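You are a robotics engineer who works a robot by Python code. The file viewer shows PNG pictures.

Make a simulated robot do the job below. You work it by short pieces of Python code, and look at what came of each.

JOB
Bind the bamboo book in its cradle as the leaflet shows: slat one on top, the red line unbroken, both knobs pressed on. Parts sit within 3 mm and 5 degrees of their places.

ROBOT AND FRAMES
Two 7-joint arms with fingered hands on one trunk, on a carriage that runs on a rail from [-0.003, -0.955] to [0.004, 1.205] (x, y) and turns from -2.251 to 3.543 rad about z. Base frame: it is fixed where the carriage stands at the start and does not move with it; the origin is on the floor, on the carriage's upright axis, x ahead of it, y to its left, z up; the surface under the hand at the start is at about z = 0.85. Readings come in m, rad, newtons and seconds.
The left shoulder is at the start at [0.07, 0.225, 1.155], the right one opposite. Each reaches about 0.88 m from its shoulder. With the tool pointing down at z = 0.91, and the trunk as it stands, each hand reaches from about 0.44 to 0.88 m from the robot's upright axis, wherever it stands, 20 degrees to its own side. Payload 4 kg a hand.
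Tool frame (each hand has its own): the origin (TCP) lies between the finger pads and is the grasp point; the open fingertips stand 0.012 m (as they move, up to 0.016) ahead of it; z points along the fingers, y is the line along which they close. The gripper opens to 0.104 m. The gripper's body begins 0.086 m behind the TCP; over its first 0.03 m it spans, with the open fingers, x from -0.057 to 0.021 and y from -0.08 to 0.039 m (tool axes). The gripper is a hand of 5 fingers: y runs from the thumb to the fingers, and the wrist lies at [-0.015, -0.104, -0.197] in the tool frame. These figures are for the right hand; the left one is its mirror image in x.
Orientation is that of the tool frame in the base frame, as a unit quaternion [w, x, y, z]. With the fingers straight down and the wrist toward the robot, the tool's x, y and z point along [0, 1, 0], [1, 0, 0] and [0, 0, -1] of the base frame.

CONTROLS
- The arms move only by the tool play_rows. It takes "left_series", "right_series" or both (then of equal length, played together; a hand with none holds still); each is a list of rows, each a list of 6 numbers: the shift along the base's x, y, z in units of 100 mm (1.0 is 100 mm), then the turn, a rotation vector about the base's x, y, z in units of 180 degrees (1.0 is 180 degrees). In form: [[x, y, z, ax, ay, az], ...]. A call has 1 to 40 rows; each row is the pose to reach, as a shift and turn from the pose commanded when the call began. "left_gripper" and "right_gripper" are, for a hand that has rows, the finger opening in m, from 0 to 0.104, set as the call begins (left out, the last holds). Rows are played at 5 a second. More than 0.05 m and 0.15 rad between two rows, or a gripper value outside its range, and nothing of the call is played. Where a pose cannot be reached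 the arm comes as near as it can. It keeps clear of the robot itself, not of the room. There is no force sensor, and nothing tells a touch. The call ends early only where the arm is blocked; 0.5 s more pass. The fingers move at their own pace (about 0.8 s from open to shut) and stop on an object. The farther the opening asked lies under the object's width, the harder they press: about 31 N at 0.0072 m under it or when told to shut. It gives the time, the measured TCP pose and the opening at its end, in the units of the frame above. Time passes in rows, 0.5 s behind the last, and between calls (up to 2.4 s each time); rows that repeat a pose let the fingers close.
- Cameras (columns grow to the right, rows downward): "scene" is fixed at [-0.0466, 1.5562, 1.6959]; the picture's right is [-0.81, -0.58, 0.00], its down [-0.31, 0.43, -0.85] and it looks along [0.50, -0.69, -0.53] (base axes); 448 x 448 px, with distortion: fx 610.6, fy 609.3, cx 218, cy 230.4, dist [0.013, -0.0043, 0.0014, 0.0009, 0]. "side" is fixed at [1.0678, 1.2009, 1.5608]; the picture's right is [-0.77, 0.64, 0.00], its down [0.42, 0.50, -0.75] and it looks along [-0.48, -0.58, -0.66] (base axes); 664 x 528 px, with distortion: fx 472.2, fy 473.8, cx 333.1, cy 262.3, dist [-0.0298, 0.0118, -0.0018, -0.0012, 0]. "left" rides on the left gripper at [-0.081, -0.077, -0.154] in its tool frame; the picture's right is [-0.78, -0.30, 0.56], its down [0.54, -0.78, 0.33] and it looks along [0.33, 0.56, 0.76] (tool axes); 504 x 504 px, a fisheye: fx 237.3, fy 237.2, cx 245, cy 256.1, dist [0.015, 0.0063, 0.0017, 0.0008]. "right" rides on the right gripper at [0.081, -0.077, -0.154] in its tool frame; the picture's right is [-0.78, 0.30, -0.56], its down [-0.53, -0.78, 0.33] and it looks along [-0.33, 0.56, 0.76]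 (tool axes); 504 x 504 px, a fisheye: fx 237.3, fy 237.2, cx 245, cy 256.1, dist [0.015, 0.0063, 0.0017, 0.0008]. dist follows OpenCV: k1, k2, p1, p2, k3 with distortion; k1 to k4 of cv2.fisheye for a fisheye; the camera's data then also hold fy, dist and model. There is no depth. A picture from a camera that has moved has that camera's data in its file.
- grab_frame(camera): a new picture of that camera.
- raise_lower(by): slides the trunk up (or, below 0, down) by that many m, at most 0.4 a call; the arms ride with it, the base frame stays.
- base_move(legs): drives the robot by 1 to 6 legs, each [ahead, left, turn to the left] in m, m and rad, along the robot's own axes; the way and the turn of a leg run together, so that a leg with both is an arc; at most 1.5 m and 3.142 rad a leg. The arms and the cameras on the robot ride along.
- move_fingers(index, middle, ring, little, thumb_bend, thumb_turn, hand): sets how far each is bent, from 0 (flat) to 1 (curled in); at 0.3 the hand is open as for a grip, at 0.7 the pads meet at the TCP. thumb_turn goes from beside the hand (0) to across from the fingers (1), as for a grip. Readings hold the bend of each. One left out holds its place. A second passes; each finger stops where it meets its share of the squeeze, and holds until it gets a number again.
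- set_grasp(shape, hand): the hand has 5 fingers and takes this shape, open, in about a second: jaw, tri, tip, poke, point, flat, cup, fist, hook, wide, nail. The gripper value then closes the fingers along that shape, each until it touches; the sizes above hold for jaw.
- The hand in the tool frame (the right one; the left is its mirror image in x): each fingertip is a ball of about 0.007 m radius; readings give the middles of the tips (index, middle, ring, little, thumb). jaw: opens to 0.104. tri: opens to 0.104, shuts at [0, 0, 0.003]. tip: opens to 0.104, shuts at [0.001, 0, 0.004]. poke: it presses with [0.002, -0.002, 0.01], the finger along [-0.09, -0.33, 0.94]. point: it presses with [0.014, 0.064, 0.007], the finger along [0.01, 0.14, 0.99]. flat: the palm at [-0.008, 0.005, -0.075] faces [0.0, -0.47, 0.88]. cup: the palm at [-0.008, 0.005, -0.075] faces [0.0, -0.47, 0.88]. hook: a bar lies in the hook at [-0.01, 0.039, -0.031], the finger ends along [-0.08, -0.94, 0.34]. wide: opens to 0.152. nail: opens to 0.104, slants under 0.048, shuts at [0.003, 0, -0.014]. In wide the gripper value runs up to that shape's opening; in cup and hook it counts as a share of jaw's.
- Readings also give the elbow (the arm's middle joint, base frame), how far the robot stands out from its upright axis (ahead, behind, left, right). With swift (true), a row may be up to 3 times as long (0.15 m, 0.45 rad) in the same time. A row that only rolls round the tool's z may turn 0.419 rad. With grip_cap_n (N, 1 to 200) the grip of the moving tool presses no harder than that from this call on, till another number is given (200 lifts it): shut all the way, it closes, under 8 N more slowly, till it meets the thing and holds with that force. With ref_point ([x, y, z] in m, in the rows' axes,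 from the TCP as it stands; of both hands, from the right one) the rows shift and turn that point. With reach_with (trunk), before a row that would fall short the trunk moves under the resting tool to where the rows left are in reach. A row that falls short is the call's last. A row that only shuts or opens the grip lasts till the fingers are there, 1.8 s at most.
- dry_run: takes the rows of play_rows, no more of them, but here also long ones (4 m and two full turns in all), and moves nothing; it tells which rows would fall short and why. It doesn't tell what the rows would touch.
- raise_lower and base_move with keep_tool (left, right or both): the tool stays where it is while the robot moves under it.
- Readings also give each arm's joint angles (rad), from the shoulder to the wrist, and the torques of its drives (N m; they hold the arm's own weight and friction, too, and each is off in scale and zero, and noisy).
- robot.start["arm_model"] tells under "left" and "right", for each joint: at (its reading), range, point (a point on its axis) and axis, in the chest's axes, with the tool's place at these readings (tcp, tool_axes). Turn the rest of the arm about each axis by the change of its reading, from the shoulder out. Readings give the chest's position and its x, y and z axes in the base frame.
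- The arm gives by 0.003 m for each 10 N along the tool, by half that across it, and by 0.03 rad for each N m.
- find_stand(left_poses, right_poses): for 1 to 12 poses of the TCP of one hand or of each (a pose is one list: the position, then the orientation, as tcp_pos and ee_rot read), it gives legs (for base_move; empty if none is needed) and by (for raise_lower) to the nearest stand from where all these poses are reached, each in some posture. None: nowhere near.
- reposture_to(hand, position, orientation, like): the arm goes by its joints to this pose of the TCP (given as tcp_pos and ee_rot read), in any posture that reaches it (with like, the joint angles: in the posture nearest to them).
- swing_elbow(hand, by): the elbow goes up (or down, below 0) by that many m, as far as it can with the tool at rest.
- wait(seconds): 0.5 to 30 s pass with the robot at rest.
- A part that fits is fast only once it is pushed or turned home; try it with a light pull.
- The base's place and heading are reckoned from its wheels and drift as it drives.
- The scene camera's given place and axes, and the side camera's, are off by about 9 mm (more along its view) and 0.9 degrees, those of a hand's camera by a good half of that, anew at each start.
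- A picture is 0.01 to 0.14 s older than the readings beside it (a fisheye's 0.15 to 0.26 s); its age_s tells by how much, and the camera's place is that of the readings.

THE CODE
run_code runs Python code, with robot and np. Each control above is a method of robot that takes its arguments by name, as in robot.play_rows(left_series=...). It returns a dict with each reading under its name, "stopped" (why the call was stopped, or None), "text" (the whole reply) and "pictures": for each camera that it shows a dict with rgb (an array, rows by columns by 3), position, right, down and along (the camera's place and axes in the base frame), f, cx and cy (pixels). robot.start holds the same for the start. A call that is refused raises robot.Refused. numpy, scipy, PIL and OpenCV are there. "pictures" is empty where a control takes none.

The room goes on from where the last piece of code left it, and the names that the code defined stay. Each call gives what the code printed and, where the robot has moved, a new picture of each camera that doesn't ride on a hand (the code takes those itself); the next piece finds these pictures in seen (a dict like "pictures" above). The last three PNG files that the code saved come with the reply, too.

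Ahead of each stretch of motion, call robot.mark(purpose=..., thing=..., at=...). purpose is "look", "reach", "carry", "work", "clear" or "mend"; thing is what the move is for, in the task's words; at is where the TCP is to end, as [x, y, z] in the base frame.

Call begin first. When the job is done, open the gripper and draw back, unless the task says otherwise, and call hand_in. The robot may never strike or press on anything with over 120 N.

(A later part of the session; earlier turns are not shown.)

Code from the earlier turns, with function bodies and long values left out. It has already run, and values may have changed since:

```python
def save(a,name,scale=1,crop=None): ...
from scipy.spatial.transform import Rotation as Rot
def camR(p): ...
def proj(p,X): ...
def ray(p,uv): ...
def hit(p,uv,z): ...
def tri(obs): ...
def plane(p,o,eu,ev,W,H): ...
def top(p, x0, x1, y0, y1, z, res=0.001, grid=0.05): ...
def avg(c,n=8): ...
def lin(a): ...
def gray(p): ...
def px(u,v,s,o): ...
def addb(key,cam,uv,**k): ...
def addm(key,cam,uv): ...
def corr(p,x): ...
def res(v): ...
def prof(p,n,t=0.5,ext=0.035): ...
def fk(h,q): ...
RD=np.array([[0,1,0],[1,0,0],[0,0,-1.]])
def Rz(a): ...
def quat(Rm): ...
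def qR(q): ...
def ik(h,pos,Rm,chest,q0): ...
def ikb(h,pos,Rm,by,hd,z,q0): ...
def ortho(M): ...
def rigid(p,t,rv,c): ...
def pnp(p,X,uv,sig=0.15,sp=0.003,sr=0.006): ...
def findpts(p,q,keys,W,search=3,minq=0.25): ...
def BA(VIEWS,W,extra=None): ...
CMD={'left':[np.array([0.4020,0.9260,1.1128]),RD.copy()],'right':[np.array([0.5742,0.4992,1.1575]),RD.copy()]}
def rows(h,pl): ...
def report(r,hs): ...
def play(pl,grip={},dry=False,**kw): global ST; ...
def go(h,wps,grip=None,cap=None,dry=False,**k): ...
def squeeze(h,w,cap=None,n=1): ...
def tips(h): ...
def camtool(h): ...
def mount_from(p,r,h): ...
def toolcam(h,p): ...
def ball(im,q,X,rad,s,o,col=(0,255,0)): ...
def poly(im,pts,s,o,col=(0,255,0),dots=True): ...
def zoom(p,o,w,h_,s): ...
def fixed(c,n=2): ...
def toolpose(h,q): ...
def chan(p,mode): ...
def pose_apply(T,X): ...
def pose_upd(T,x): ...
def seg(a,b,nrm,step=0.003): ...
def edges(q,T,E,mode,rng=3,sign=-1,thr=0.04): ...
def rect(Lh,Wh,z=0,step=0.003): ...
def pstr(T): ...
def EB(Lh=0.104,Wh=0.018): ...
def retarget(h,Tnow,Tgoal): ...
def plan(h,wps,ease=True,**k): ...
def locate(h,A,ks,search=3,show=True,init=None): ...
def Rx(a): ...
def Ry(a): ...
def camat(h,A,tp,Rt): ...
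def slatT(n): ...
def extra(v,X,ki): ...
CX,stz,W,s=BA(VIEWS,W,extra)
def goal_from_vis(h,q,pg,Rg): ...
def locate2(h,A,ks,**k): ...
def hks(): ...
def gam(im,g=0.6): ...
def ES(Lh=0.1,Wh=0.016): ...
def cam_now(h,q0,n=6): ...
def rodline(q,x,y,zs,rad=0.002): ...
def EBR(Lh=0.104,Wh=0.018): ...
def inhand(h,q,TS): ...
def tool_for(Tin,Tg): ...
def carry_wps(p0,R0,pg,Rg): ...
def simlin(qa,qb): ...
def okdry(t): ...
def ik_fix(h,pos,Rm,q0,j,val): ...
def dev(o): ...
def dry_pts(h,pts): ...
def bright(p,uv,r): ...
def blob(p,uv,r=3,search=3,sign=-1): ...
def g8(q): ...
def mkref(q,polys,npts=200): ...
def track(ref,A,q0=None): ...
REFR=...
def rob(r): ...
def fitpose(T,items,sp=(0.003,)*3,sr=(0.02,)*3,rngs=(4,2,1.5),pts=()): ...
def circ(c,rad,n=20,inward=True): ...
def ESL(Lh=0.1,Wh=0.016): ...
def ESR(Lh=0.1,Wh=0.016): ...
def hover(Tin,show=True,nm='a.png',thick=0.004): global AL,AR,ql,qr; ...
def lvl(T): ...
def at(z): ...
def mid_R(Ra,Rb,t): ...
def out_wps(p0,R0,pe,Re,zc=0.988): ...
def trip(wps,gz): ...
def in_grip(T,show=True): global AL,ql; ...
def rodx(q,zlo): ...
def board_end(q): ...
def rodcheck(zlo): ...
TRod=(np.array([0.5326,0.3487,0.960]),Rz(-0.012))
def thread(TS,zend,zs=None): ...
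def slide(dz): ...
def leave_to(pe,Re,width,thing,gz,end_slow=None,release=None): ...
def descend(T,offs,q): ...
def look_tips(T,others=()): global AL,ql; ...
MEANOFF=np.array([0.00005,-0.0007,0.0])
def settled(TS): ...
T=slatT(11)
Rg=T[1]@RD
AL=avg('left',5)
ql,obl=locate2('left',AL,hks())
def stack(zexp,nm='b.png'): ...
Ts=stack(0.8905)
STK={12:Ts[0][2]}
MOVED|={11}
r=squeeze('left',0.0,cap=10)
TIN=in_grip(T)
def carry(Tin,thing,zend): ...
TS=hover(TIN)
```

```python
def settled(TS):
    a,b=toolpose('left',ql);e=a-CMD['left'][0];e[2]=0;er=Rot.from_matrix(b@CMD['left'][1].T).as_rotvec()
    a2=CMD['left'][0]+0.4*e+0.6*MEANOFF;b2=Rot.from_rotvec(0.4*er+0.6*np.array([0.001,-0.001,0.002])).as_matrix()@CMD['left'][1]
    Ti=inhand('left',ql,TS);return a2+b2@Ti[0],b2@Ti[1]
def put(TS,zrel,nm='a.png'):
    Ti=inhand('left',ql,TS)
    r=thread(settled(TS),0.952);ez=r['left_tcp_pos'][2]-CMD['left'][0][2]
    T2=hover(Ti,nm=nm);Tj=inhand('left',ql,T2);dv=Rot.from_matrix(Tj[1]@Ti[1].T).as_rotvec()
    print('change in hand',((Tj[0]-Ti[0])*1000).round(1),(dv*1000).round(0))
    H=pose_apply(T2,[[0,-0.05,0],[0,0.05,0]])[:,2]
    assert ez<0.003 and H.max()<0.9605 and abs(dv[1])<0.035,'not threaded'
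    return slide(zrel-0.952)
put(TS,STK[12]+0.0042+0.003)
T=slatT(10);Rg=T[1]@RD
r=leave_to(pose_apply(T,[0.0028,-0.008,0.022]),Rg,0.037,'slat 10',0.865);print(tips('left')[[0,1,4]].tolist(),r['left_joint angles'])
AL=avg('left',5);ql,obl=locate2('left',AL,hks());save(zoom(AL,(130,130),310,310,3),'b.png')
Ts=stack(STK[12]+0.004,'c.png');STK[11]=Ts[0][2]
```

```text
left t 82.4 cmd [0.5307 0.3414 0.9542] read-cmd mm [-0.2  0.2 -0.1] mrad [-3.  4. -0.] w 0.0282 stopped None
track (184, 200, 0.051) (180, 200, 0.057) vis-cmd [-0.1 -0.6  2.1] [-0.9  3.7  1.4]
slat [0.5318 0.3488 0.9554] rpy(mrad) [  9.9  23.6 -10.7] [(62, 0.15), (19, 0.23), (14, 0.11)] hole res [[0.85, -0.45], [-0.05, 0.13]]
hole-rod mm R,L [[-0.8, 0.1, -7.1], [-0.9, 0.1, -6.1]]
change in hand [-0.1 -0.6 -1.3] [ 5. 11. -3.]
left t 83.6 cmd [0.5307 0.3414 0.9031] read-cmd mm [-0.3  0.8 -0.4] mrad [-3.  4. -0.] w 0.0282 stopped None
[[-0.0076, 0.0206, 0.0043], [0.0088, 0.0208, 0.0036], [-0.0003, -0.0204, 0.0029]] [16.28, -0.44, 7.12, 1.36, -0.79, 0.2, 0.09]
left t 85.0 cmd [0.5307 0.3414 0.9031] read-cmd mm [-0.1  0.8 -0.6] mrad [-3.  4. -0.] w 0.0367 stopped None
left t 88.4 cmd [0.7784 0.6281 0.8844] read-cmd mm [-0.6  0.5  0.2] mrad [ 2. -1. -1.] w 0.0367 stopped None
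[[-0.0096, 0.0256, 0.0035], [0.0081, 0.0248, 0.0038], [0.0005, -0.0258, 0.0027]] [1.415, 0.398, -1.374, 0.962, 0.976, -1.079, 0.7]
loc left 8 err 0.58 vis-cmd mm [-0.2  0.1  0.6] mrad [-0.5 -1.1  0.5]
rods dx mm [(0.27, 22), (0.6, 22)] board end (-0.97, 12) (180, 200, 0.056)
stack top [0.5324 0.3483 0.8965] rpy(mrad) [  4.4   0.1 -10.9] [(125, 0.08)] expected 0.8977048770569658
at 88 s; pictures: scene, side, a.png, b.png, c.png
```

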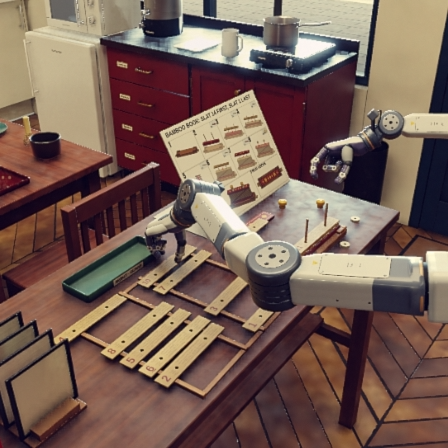

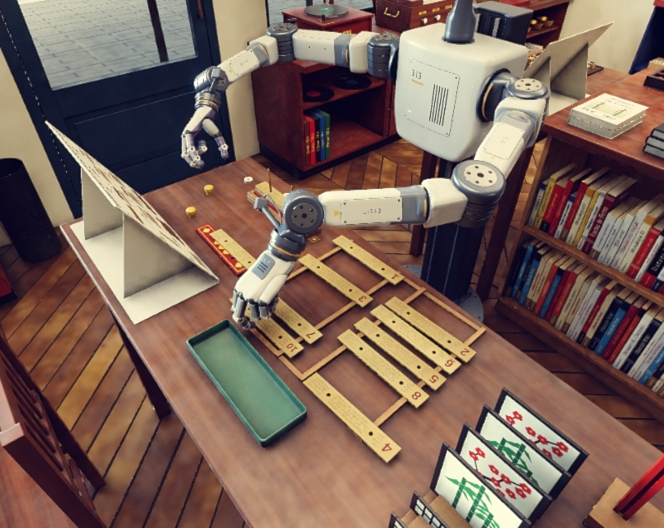

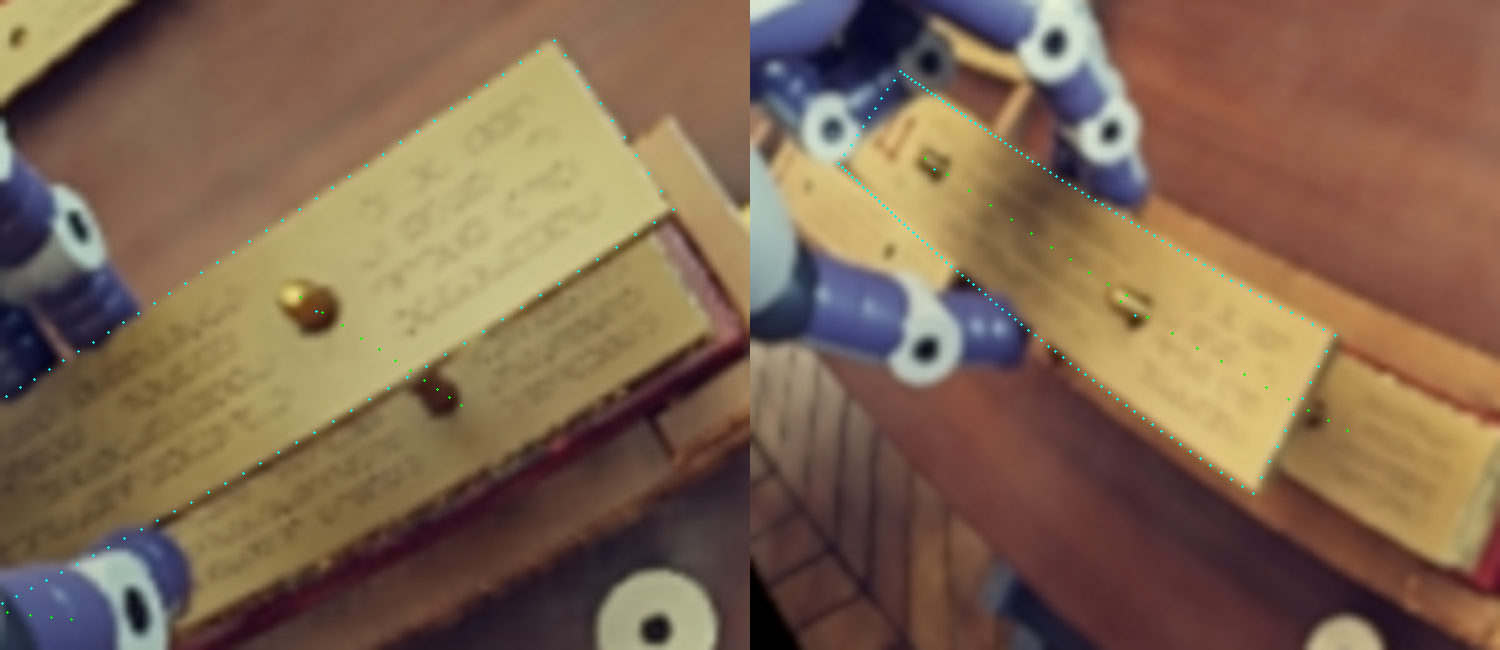

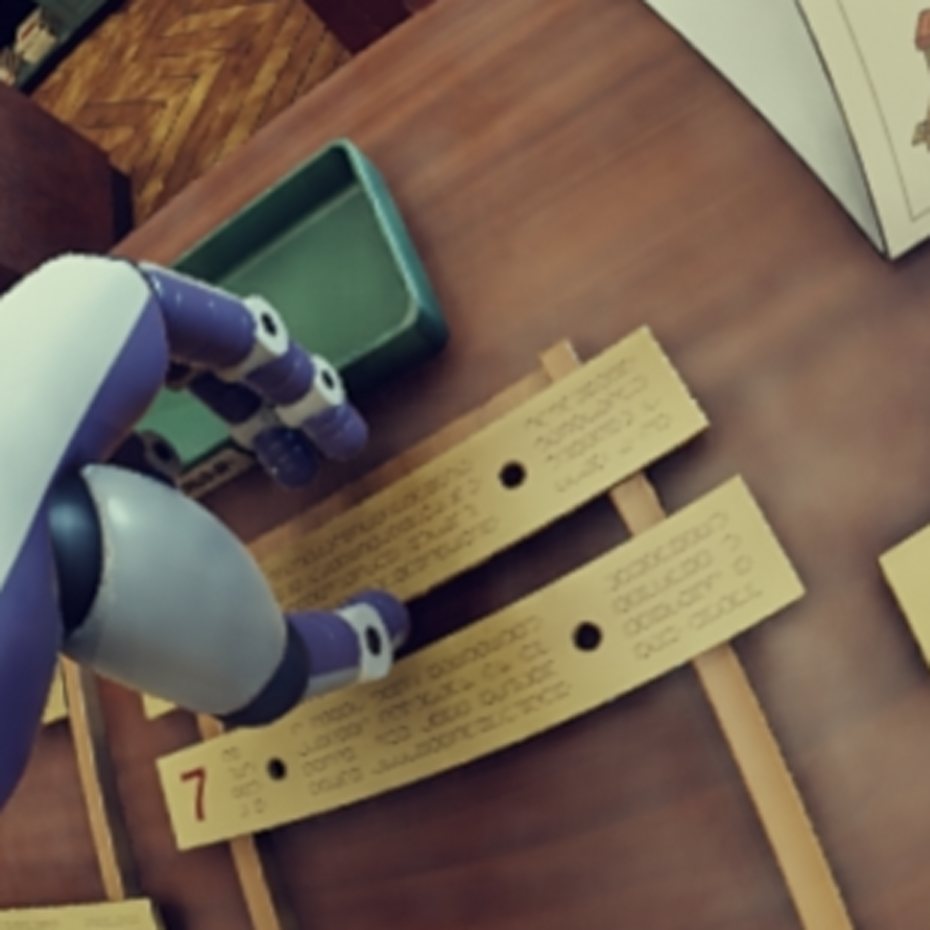

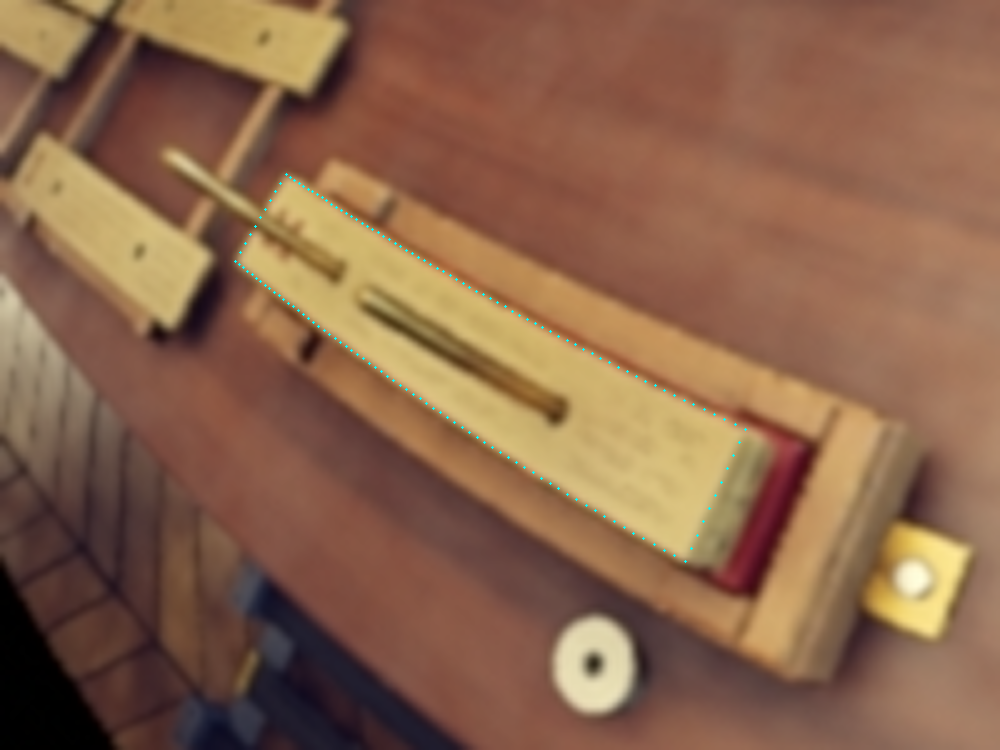

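```python
r=descend(T,[(0.0024,0.017),(0.0024,0.011),(0.0023,0.0068),(-0.0006,0.0056),(0.0008,0.0032)],ql);print(tips('left')[[0,1,4]].tolist(),r['left_joint torques'])
MOVED|={10,7}
assert abs(r['left_tcp_pos'][2]-CMD['left'][0][2])<0.0045
r=squeeze('left',0.0,cap=10);print(tips('left')[[0,1,4]].tolist())
def in_grip(T,show=True):
    global ql,AL
    AL=avg('left',4);ql=camat('left',AL,*CMD['left']);a,b=CMD['left']
    Rs=b@RD.T;T0=(a+b@[0.008,0,0.003],Rs)
    TS,info,M=fitpose(T0,[(ql,ESL(),'slat',-1),(ql,circ([0,-0.05,0],0.0033),'slat',-1)],sp=(0.003,0.003,0.002),sr=(0.02,0.01,0.05),rngs=(6,3,1.5))
    Ti=inhand('left',ql,TS);print('in hand',(Ti[0]*1000).round(1),(Rot.from_matrix(Ti[1]@RD).as_rotvec()*1000).round(1),info)
    if show:
        o=(130,170);im=zoom(ql,o,250,230,4);poly(im,proj(ql,pose_apply(TS,rect(0.1,0.016))),4,o);save(im,'a.png')
    return Ti
TIN=in_grip(T)
```

```text
left t 89.9 cmd [0.7766 0.6279 0.8651] read-cmd mm [ 0.4 -0.6  0.9] mrad [-2. -5. -1.] w 0.0364 stopped None
[[-0.0096, 0.0256, 0.0035], [0.0081, 0.0248, 0.0038], [0.0005, -0.0258, 0.0027]] [18.77, 0.75, 4.96, 1.64, -0.29, 0.45, -0.01]
left t 90.9 cmd [0.7766 0.6279 0.8651] read-cmd mm [ 0.4 -0.9  2.2] mrad [-1. -8. -1.] w 0.0284 stopped None
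[[-0.0094, 0.0221, 0.0043], [0.0079, 0.0221, 0.0036], [-0.0003, -0.0217, 0.0042]]
in hand [8.5 0.2 4.3] [ -3.9   2.5 -19.8] [(61, 0.07), (20, 0.08)]
at 91 s; pictures: scene, side, a.png
```

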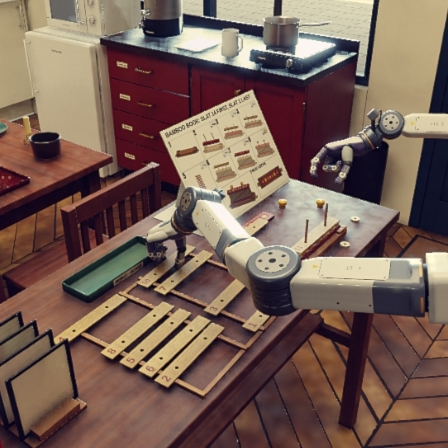

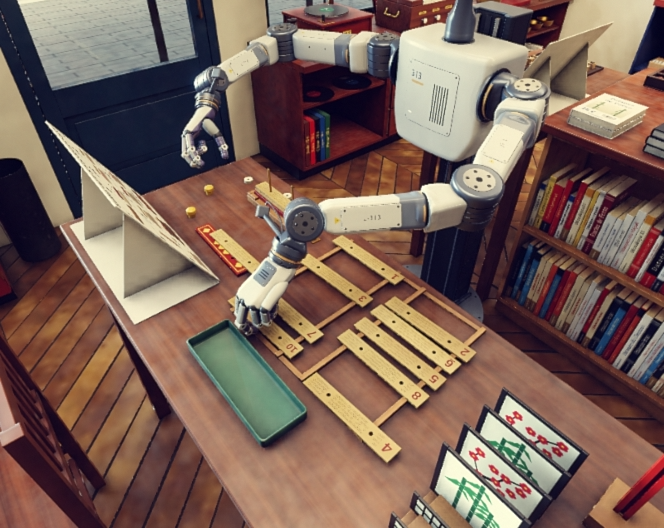

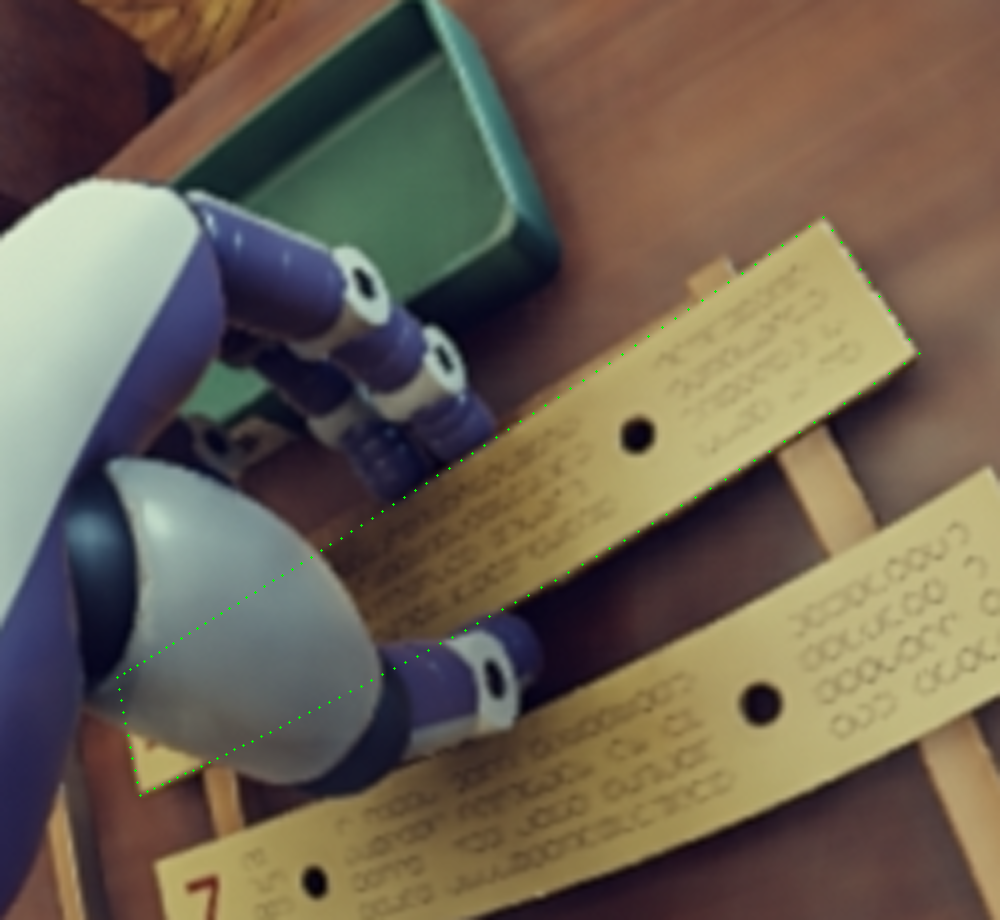

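```python
carry(TIN,'slat 10 onto the rods',0.907)
TS=hover(TIN);print(board_end(ql),(inhand('left',ql,TS)[0]*1000).round(1))
```

```text
left t 94.3 cmd [0.532  0.3409 0.9748] read-cmd mm [ 0.9 -0.8 -0. ] mrad [1. 4. 4.] w 0.0292 stopped None
[[-0.0097, 0.0217, 0.0046], [0.0087, 0.0204, 0.0027], [0.0005, -0.0214, 0.0019]] [1.581, 0.063, -1.419, 1.642, 0.946, -1.679, 1.466]
track (192, 200, 0.051) (178, 200, 0.056) vis-cmd [-0.6 -1.8  3.6] [1.6 5.7 4.5]
slat [0.533  0.3479 0.9745] rpy(mrad) [ -5.6  18.9 -17.5] [(62, 0.12), (20, 0.25), (14, 0.11)] hole res [[0.13, 0.69], [-0.06, 0.06]]
hole-rod mm R,L [[0.0, -0.8, 12.7], [0.6, -0.8, 12.2]]
[(-0.63, 12), (0.31, 22)] [8.9 1.4 3.9]
at 94 s; pictures: scene, side, a.png
```

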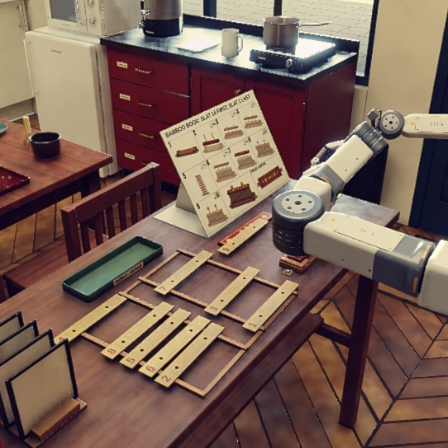

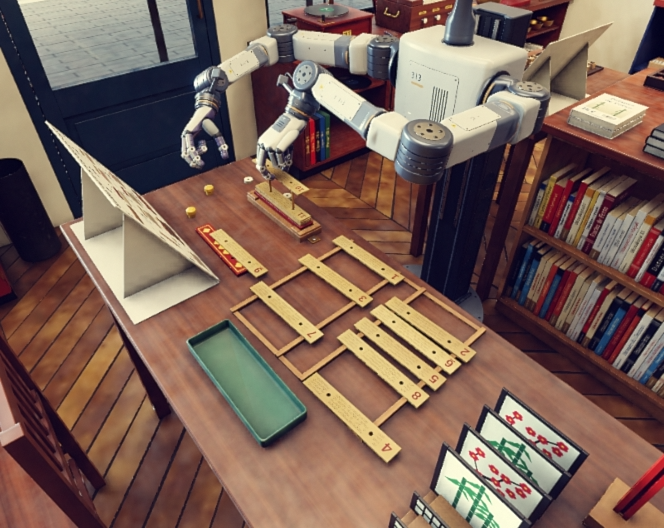

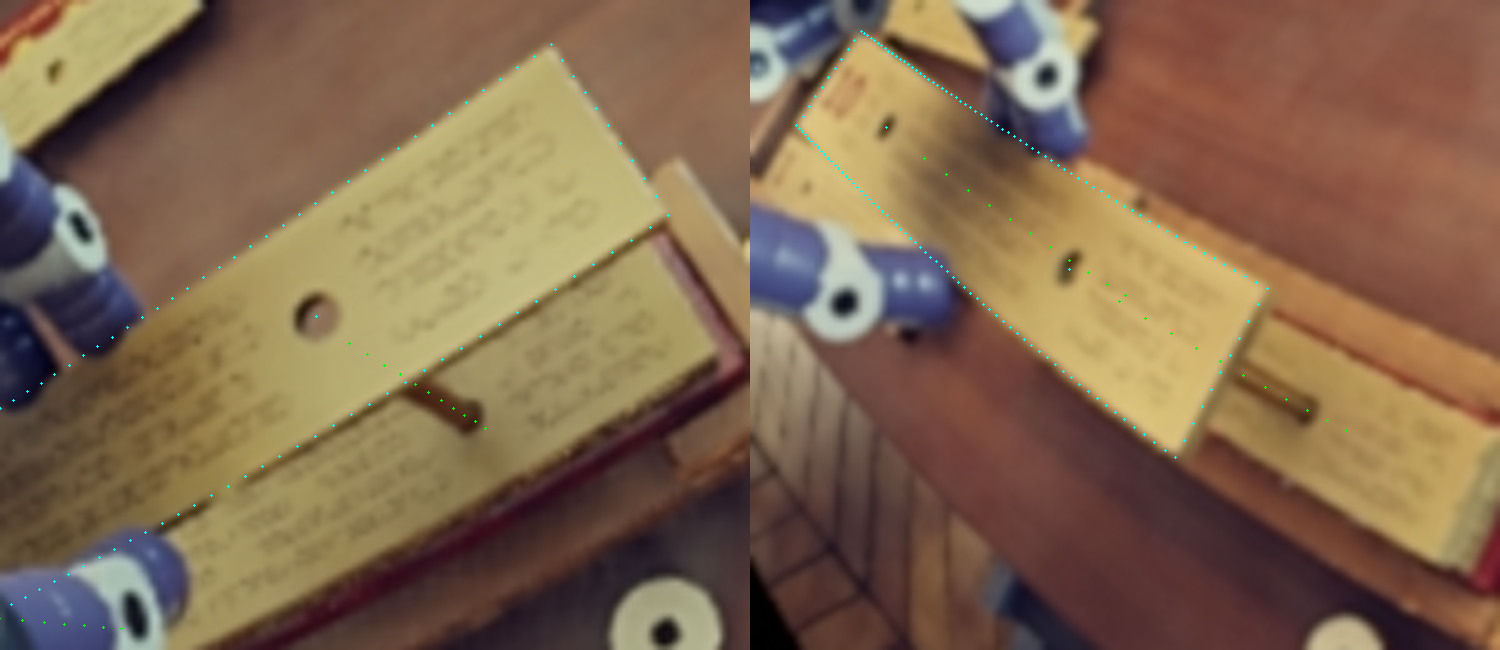

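```python
def settled(TS):
    a,b=toolpose('left',ql);e=a-CMD['left'][0];e[2]=0;er=Rot.from_matrix(b@CMD['left'][1].T).as_rotvec()
    a2=CMD['left'][0]+0.25*e+0.75*MEANOFF;b2=Rot.from_rotvec(0.4*er+0.6*np.array([0.001,0.0,0.002])).as_matrix()@CMD['left'][1]
    Ti=inhand('left',ql,TS);return a2+b2@Ti[0],b2@Ti[1]
put(TS,STK[11]+0.004+0.0025)
T=slatT(9);T=(T[0],Rz(Rot.from_matrix(T[1]).as_rotvec()[2]));print(pstr(T));Rg9=T[1]@Ry(-0.10)@RD
r=leave_to(pose_apply(T,[-0.001,-0.006,0.024]),Rg9,0.038,'slat 9',0.866);print(tips('left')[[0,1,4]].tolist(),r['left_joint angles'])
AL=avg('left',5);ql,obl=locate2('left',AL,hks());print(list(obl));save(AL['rgb'],'b.png',2)
Ts=stack(STK[11]+0.004,'c.png');STK[10]=Ts[0][2]
```

```text
left t 95.9 cmd [0.5312 0.3408 0.9559] read-cmd mm [ 0.3 -0.2 -0.4] mrad [-1. -3. -6.] w 0.0289 stopped None
track (183, 200, 0.064) (179, 200, 0.057) vis-cmd [-0.1 -0.9  2.4] [ 0.3 -1.5 -1.6]
slat [0.5319 0.3489 0.9554] rpy(mrad) [ 14.2  17.6 -14. ] [(61, 0.09), (20, 0.24), (14, 0.04)] hole res [[1.32, -0.25], [-0.03, 0.09]]
hole-rod mm R,L [[-0.9, 0.2, -7.3], [-0.6, 0.2, -5.9]]
change in hand [ 0.  -0.7 -1. ] [ 6. 15. -2.]
left t 97.1 cmd [0.5312 0.3408 0.9069] read-cmd mm [ 0.  -0.2  1.2] mrad [-1. -3. -6.] w 0.0282 stopped None
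[[-0.0097, 0.0217, 0.0046], [0.0087, 0.0204, 0.0027], [0.0, -0.0205, 0.0023]] [15.86, -1.07, 7.1, 0.86, -0.77, 0.09, 0.04]
[0.7043 0.414  0.8623] rpy(mrad) [ 0.   0.  21.6]
left t 98.5 cmd [0.5312 0.3408 0.9069] read-cmd mm [-0.3 -0.4  1.1] mrad [-1. -3. -6.] w 0.0373 stopped None
left t 101.2 cmd [0.7034 0.408  0.8863] read-cmd mm [ 0.5 -1.3  0.3] mrad [ 2.  4. -6.] w 0.0374 stopped None
[[-0.0093, 0.0259, 0.004], [0.0094, 0.0256, 0.0031], [-0.0004, -0.0255, 0.0028]] [1.438, 0.112, -1.513, 1.185, 0.749, -1.244, 1.208]
loc left 1 err 0.00 vis-cmd mm [-1.1 -0.6 -0.8] mrad [-0.4  0.8 -0. ]
[(9, 1)]
rods dx mm [(0.32, 22), (0.67, 19)] board end (-0.73, 12) (179, 200, 0.054)
stack top [0.5324 0.3483 0.9009] rpy(mrad) [  2.8   0.2 -12.8] [(124, 0.09)] expected 0.9005098000706795
at 101 s; pictures: scene, side, a.png, b.png, c.png
```

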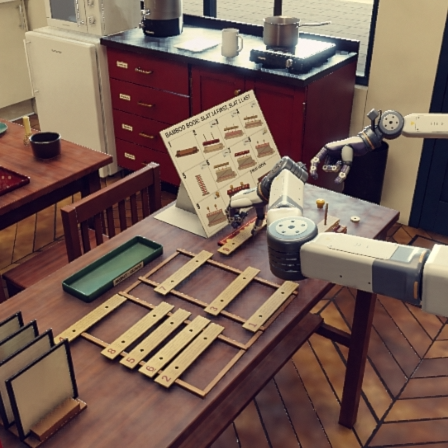

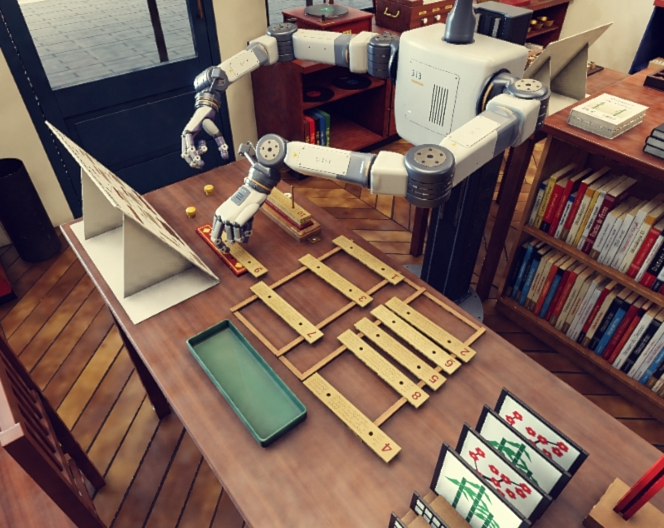

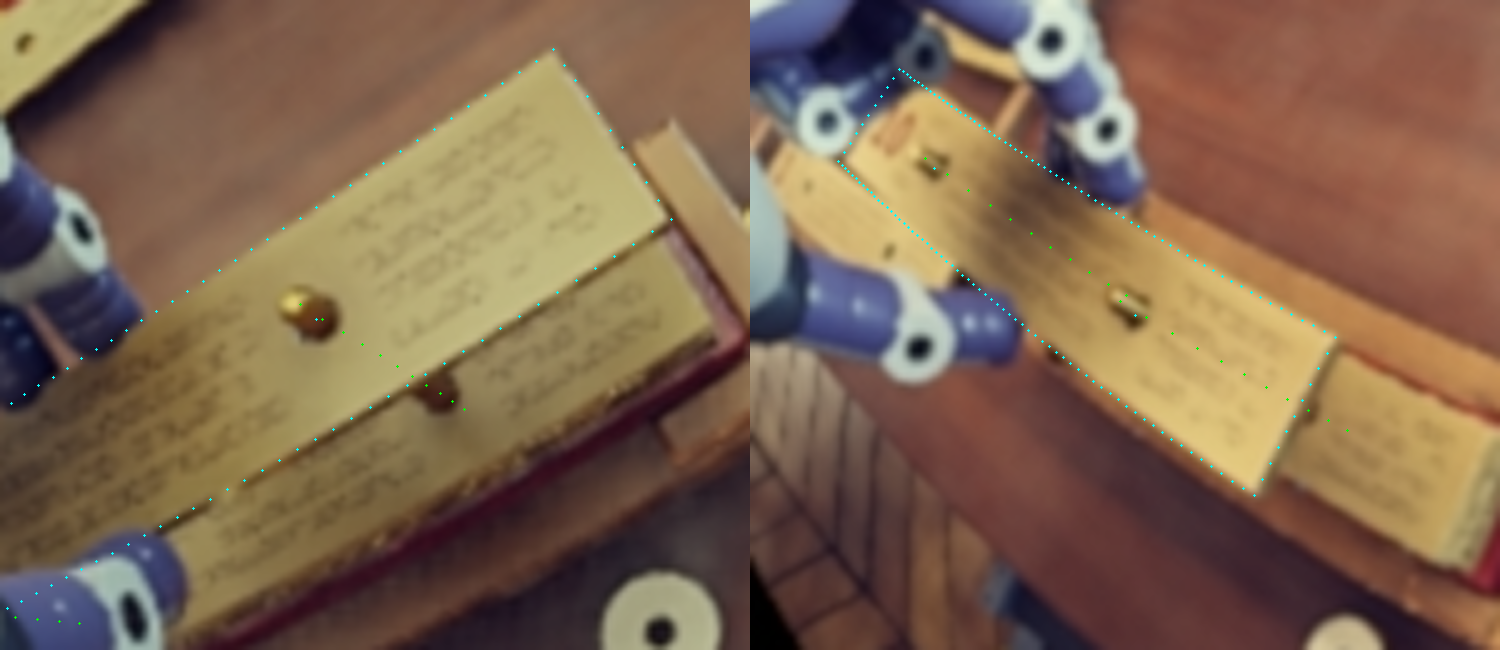

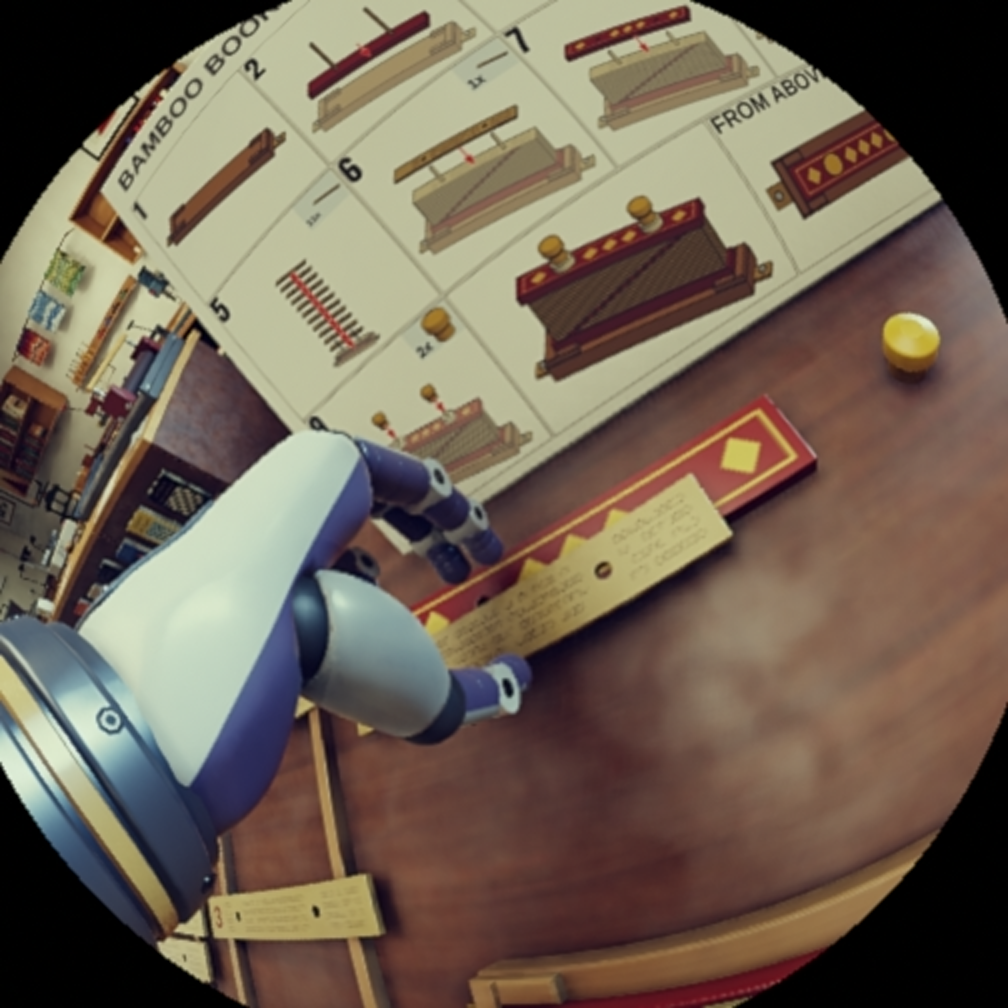

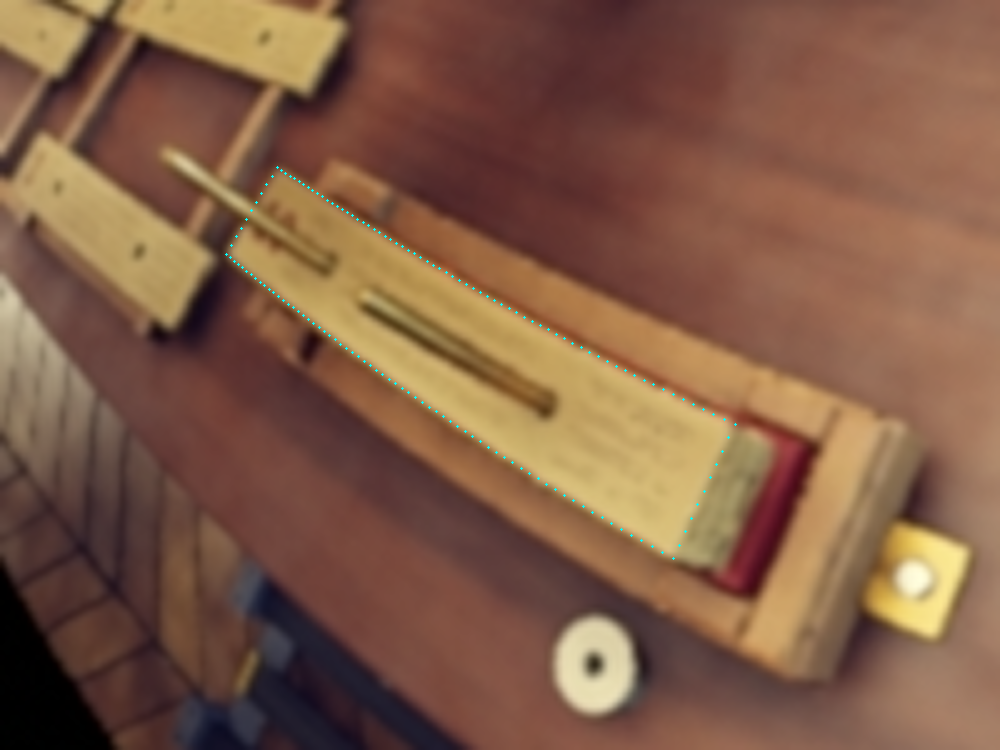

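```python
ql=camat('left',AL,*CMD['left'])
A8=avg('left',10);qq=dict(ql);qq.pop('g',None);qq['rgb']=A8['rgb']
eu=(W['TR']-W['TL']+W['BR']-W['BL'])/2;ev=(W['BL']-W['TL']+W['BR']-W['TR'])/2
save(gam(plane(qq,W['TL']+ev*0.33,eu*0.85/1400,ev*0.7/850,1400,850),0.8),'a.png')
def rel_slat(T,q,nm=None,sp=(0.002,0.002,0.002)):
    Tf,info,M=fitpose(T,[(q,ESL(),'slat',-1),(q,circ([0,-0.05,0],0.0033),'slat',-1)],sp=sp,sr=(0.004,0.004,0.02),rngs=(5,2.5,1.5))
    print('seen',pstr(Tf),'diff mm',((Tf[0]-T[0])*1000).round(1),info)
    if nm:
        o=(130,170);im=zoom(q,o,290,230,4);poly(im,proj(q,pose_apply(Tf,rect(0.1,0.016))),4,o);save(im,nm)
    return Tf
Tf=rel_slat(T,ql,'b.png')
```

```text
seen [0.7043 0.4145 0.8641] rpy(mrad) [-0.4 -1.8 28.9] diff mm [-0.   0.4  1.8] [(55, 0.1), (20, 0.23)]
at 101 s; pictures: a.png, b.png
```

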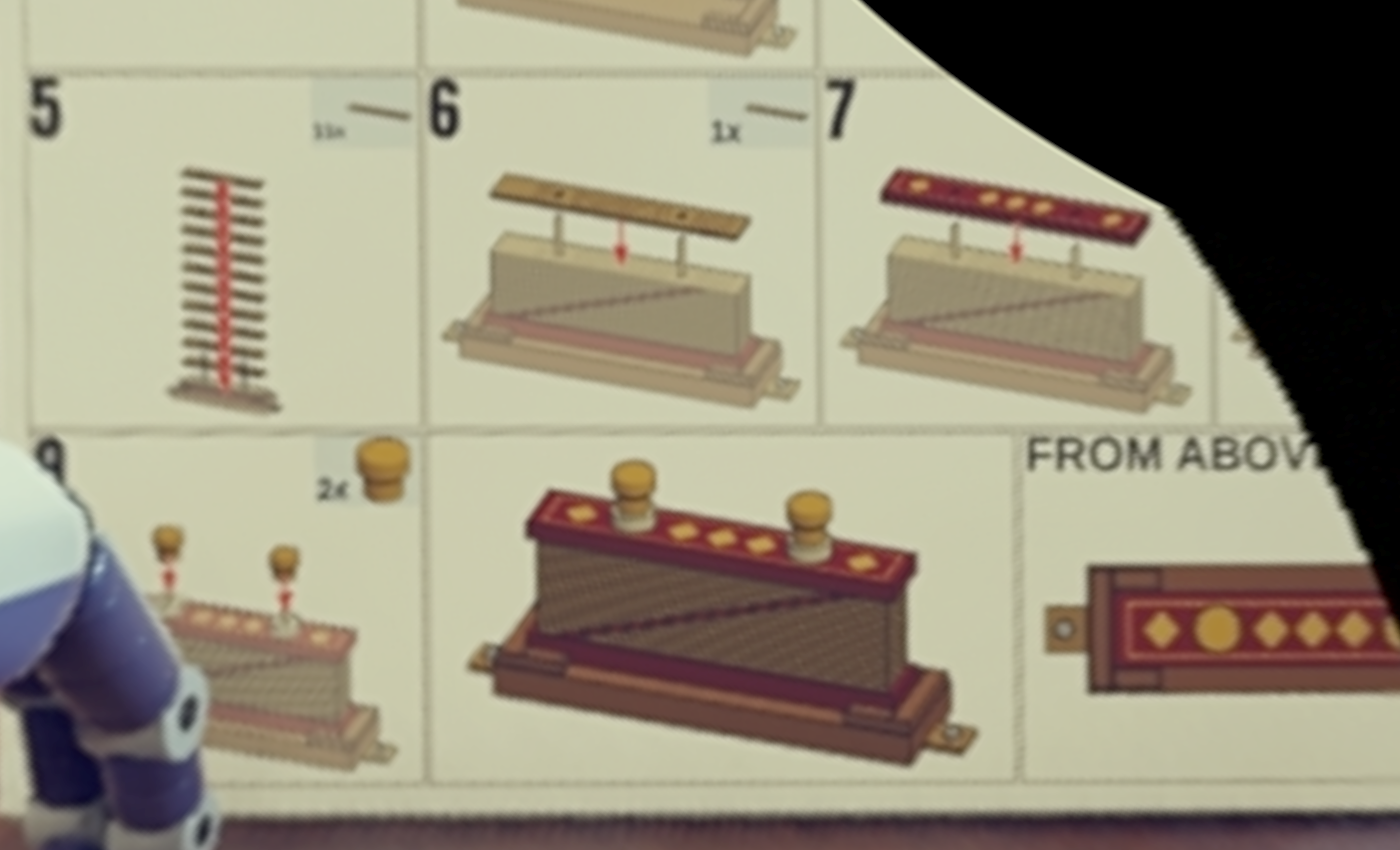

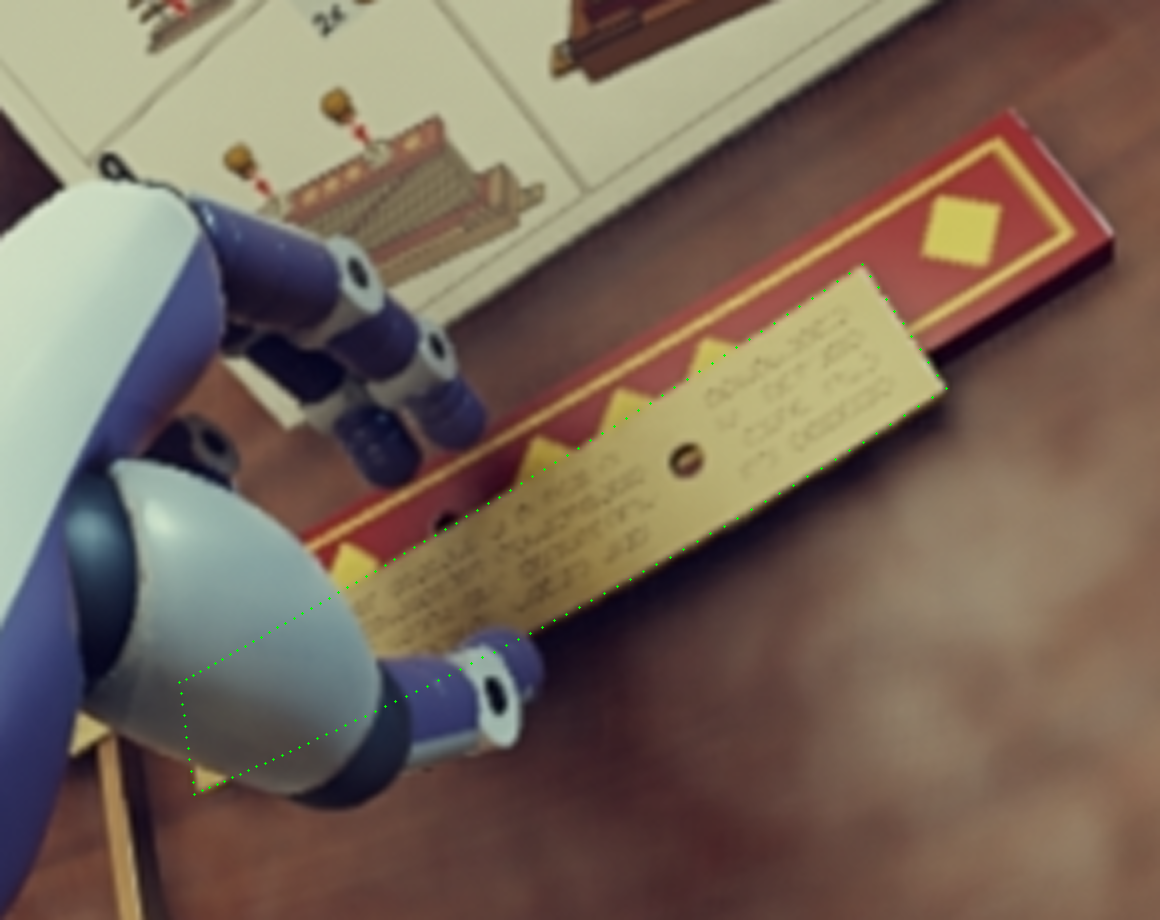

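```python
T9=(np.array([0.7047,0.4145,0.863]),Rz(0.027));Rg9=T9[1]@Ry(-0.10)@RD
w=[(pose_apply(T9,[-0.0005,-0.006,z]),Rg9) for z in (0.016,0.009,0.005,0.0028)]
r=play({'left':w});print(tips('left')[[0,1,4]].tolist(),r['left_joint torques'])
MOVED|={9}
r=squeeze('left',0.0,cap=10);print(tips('left')[[0,1,4]].tolist(),r['left_joint torques'])
def in_grip(T=None,show=True,roll=0.0,z0=0.003,x0=0.008):
    global ql,AL
    AL=avg('left',4);ql=camat('left',AL,*CMD['left']);a,b=CMD['left']
    Rs=b@RD.T@Ry(roll);T0=(a+b@[x0,0,z0],Rs)
    TS,info,M=fitpose(T0,[(ql,ESL(),'slat',-1),(ql,circ([0,-0.05,0],0.0033),'slat',-1)],sp=(0.003,0.003,0.002),sr=(0.02,0.01 if roll==0 else 0.05,0.05),rngs=(6,3,1.5))
    Ti=inhand('left',ql,TS);print('in hand',(Ti[0]*1000).round(1),(Rot.from_matrix(Ti[1]@RD).as_rotvec()*1000).round(1),info)
    if show:
        o=(130,170);im=zoom(ql,o,270,230,4);poly(im,proj(ql,pose_apply(TS,rect(0.1,0.016))),4,o);save(im,'a.png')
    return Ti
TIN=in_grip(roll=0.10,z0=0.004,x0=0.006)
q,inf=track(REFR,avg('right',4));save(gam(zoom(q,(60,190),160,100,8),0.8),'b.png')
```

```text
left t 102.2 cmd [0.7044 0.4085 0.8658] read-cmd mm [-0.6  0.2  2.5] mrad [-4. -2. -0.] w 0.0376 stopped None
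[[-0.0081, 0.0265, 0.0039], [0.0094, 0.0256, 0.0031], [-0.0004, -0.0255, 0.0028]] [15.75, -0.3, 4.51, 1.33, 0.0, 0.21, -0.05]
left t 103.4 cmd [0.7044 0.4085 0.8658] read-cmd mm [0.6 0.3 4.4] mrad [-4. -8.  1.] w 0.0275 stopped None
[[-0.0089, 0.022, 0.0039], [0.0091, 0.0211, 0.0039], [-0.0007, -0.0205, 0.0028]] [14.84, -0.77, 3.88, 1.31, 0.41, -0.09, -0.14]
in hand [5.5 1.  6. ] [106.8  13.9   8.5] [(58, 0.06), (20, 0.08)]
at 103 s; pictures: scene, side, a.png, b.png
```

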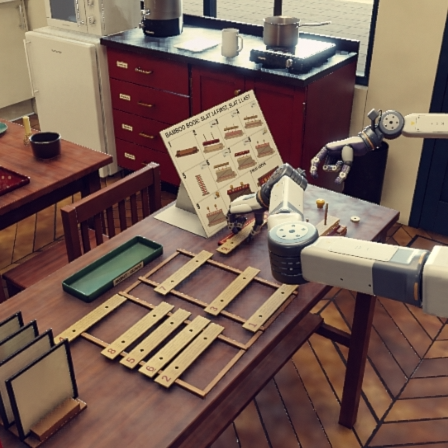

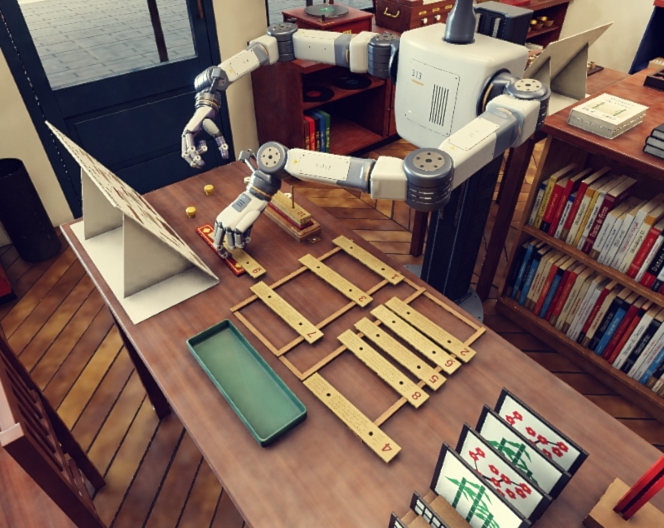

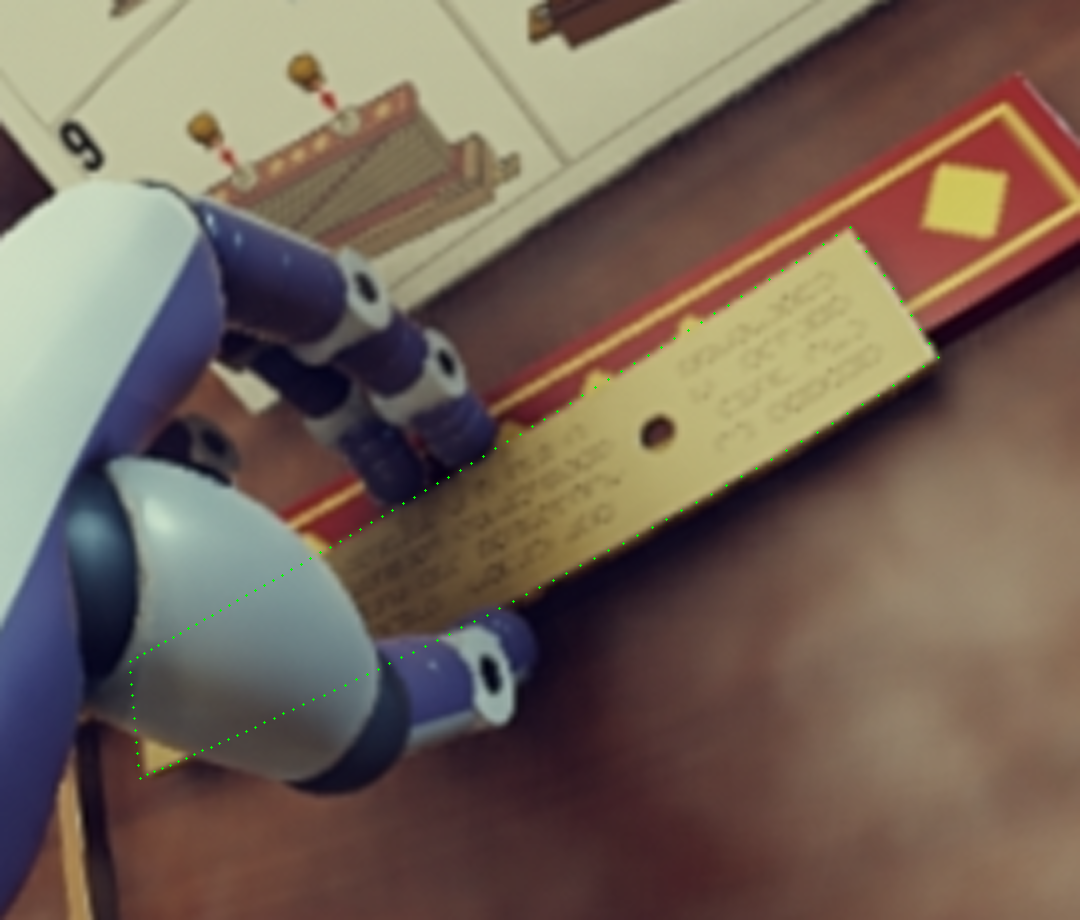

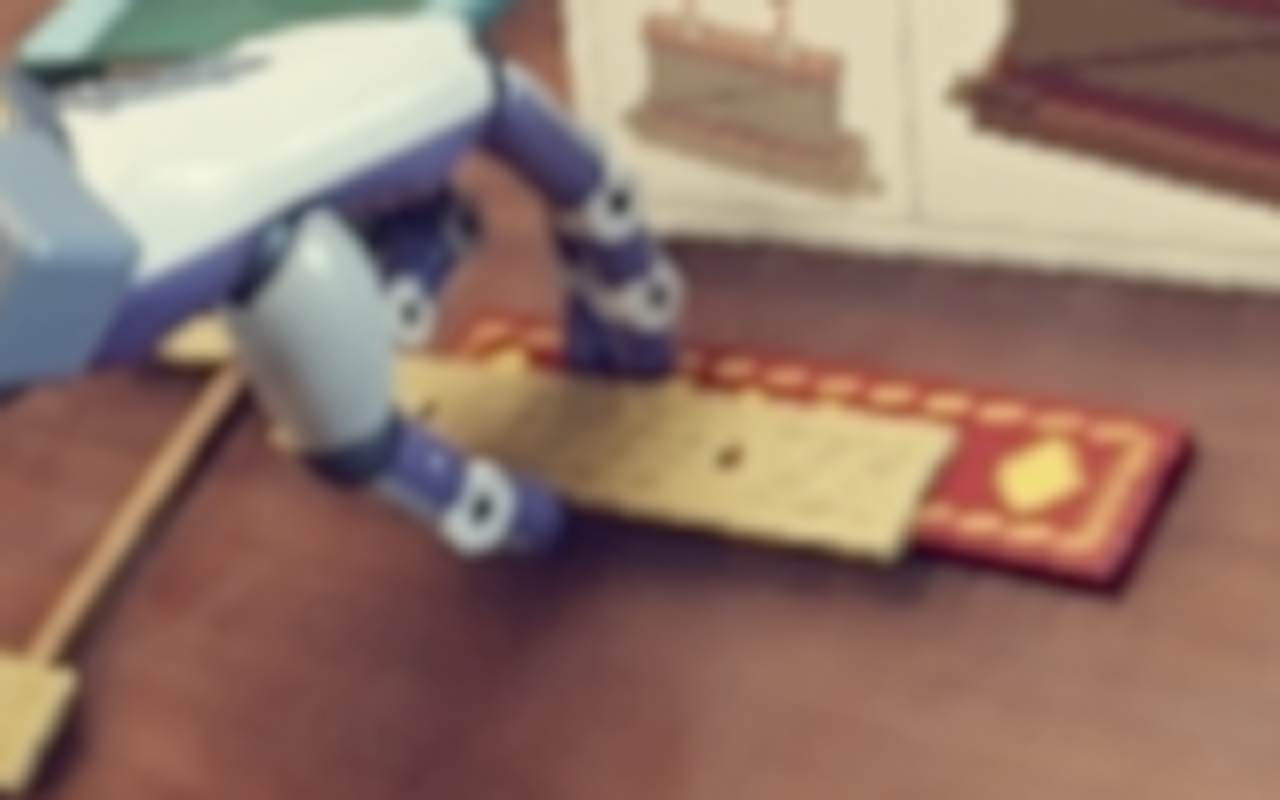

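```python
p0,R0=CMD['left']
robot.mark(purpose="carry",thing="slat 9 onto the rods",at=[0.532,0.342,0.912])
r=go('left',[(p0+[0,0,0.010],R0)],vmax=0.004);print(tips('left')[[0,1,4]].tolist(),r['left_joint torques'])
TIN2=in_grip(roll=0.10,z0=0.006,x0=0.006)
q,inf=track(REFR,avg('right',4));save(gam(zoom(q,(60,190),160,100,8),0.8),'b.png')
```

```text
left t 104.7 cmd [0.7044 0.4085 0.8758] read-cmd mm [-0.4 -0.7 -0.1] mrad [ 0.  2. -3.] w 0.0224 stopped None
[[-0.0093, 0.0174, 0.0039], [0.0077, 0.0211, 0.0042], [0.0019, -0.0188, 0.0031]] [20.16, -0.76, 6.33, 1.11, -0.65, 0.33, 0.01]
in hand [5.8 4.6 6.9] [118.9   3.8  -0.8] [(52, 0.07), (16, 0.85)]
at 105 s; pictures: scene, side, a.png, b.png
```

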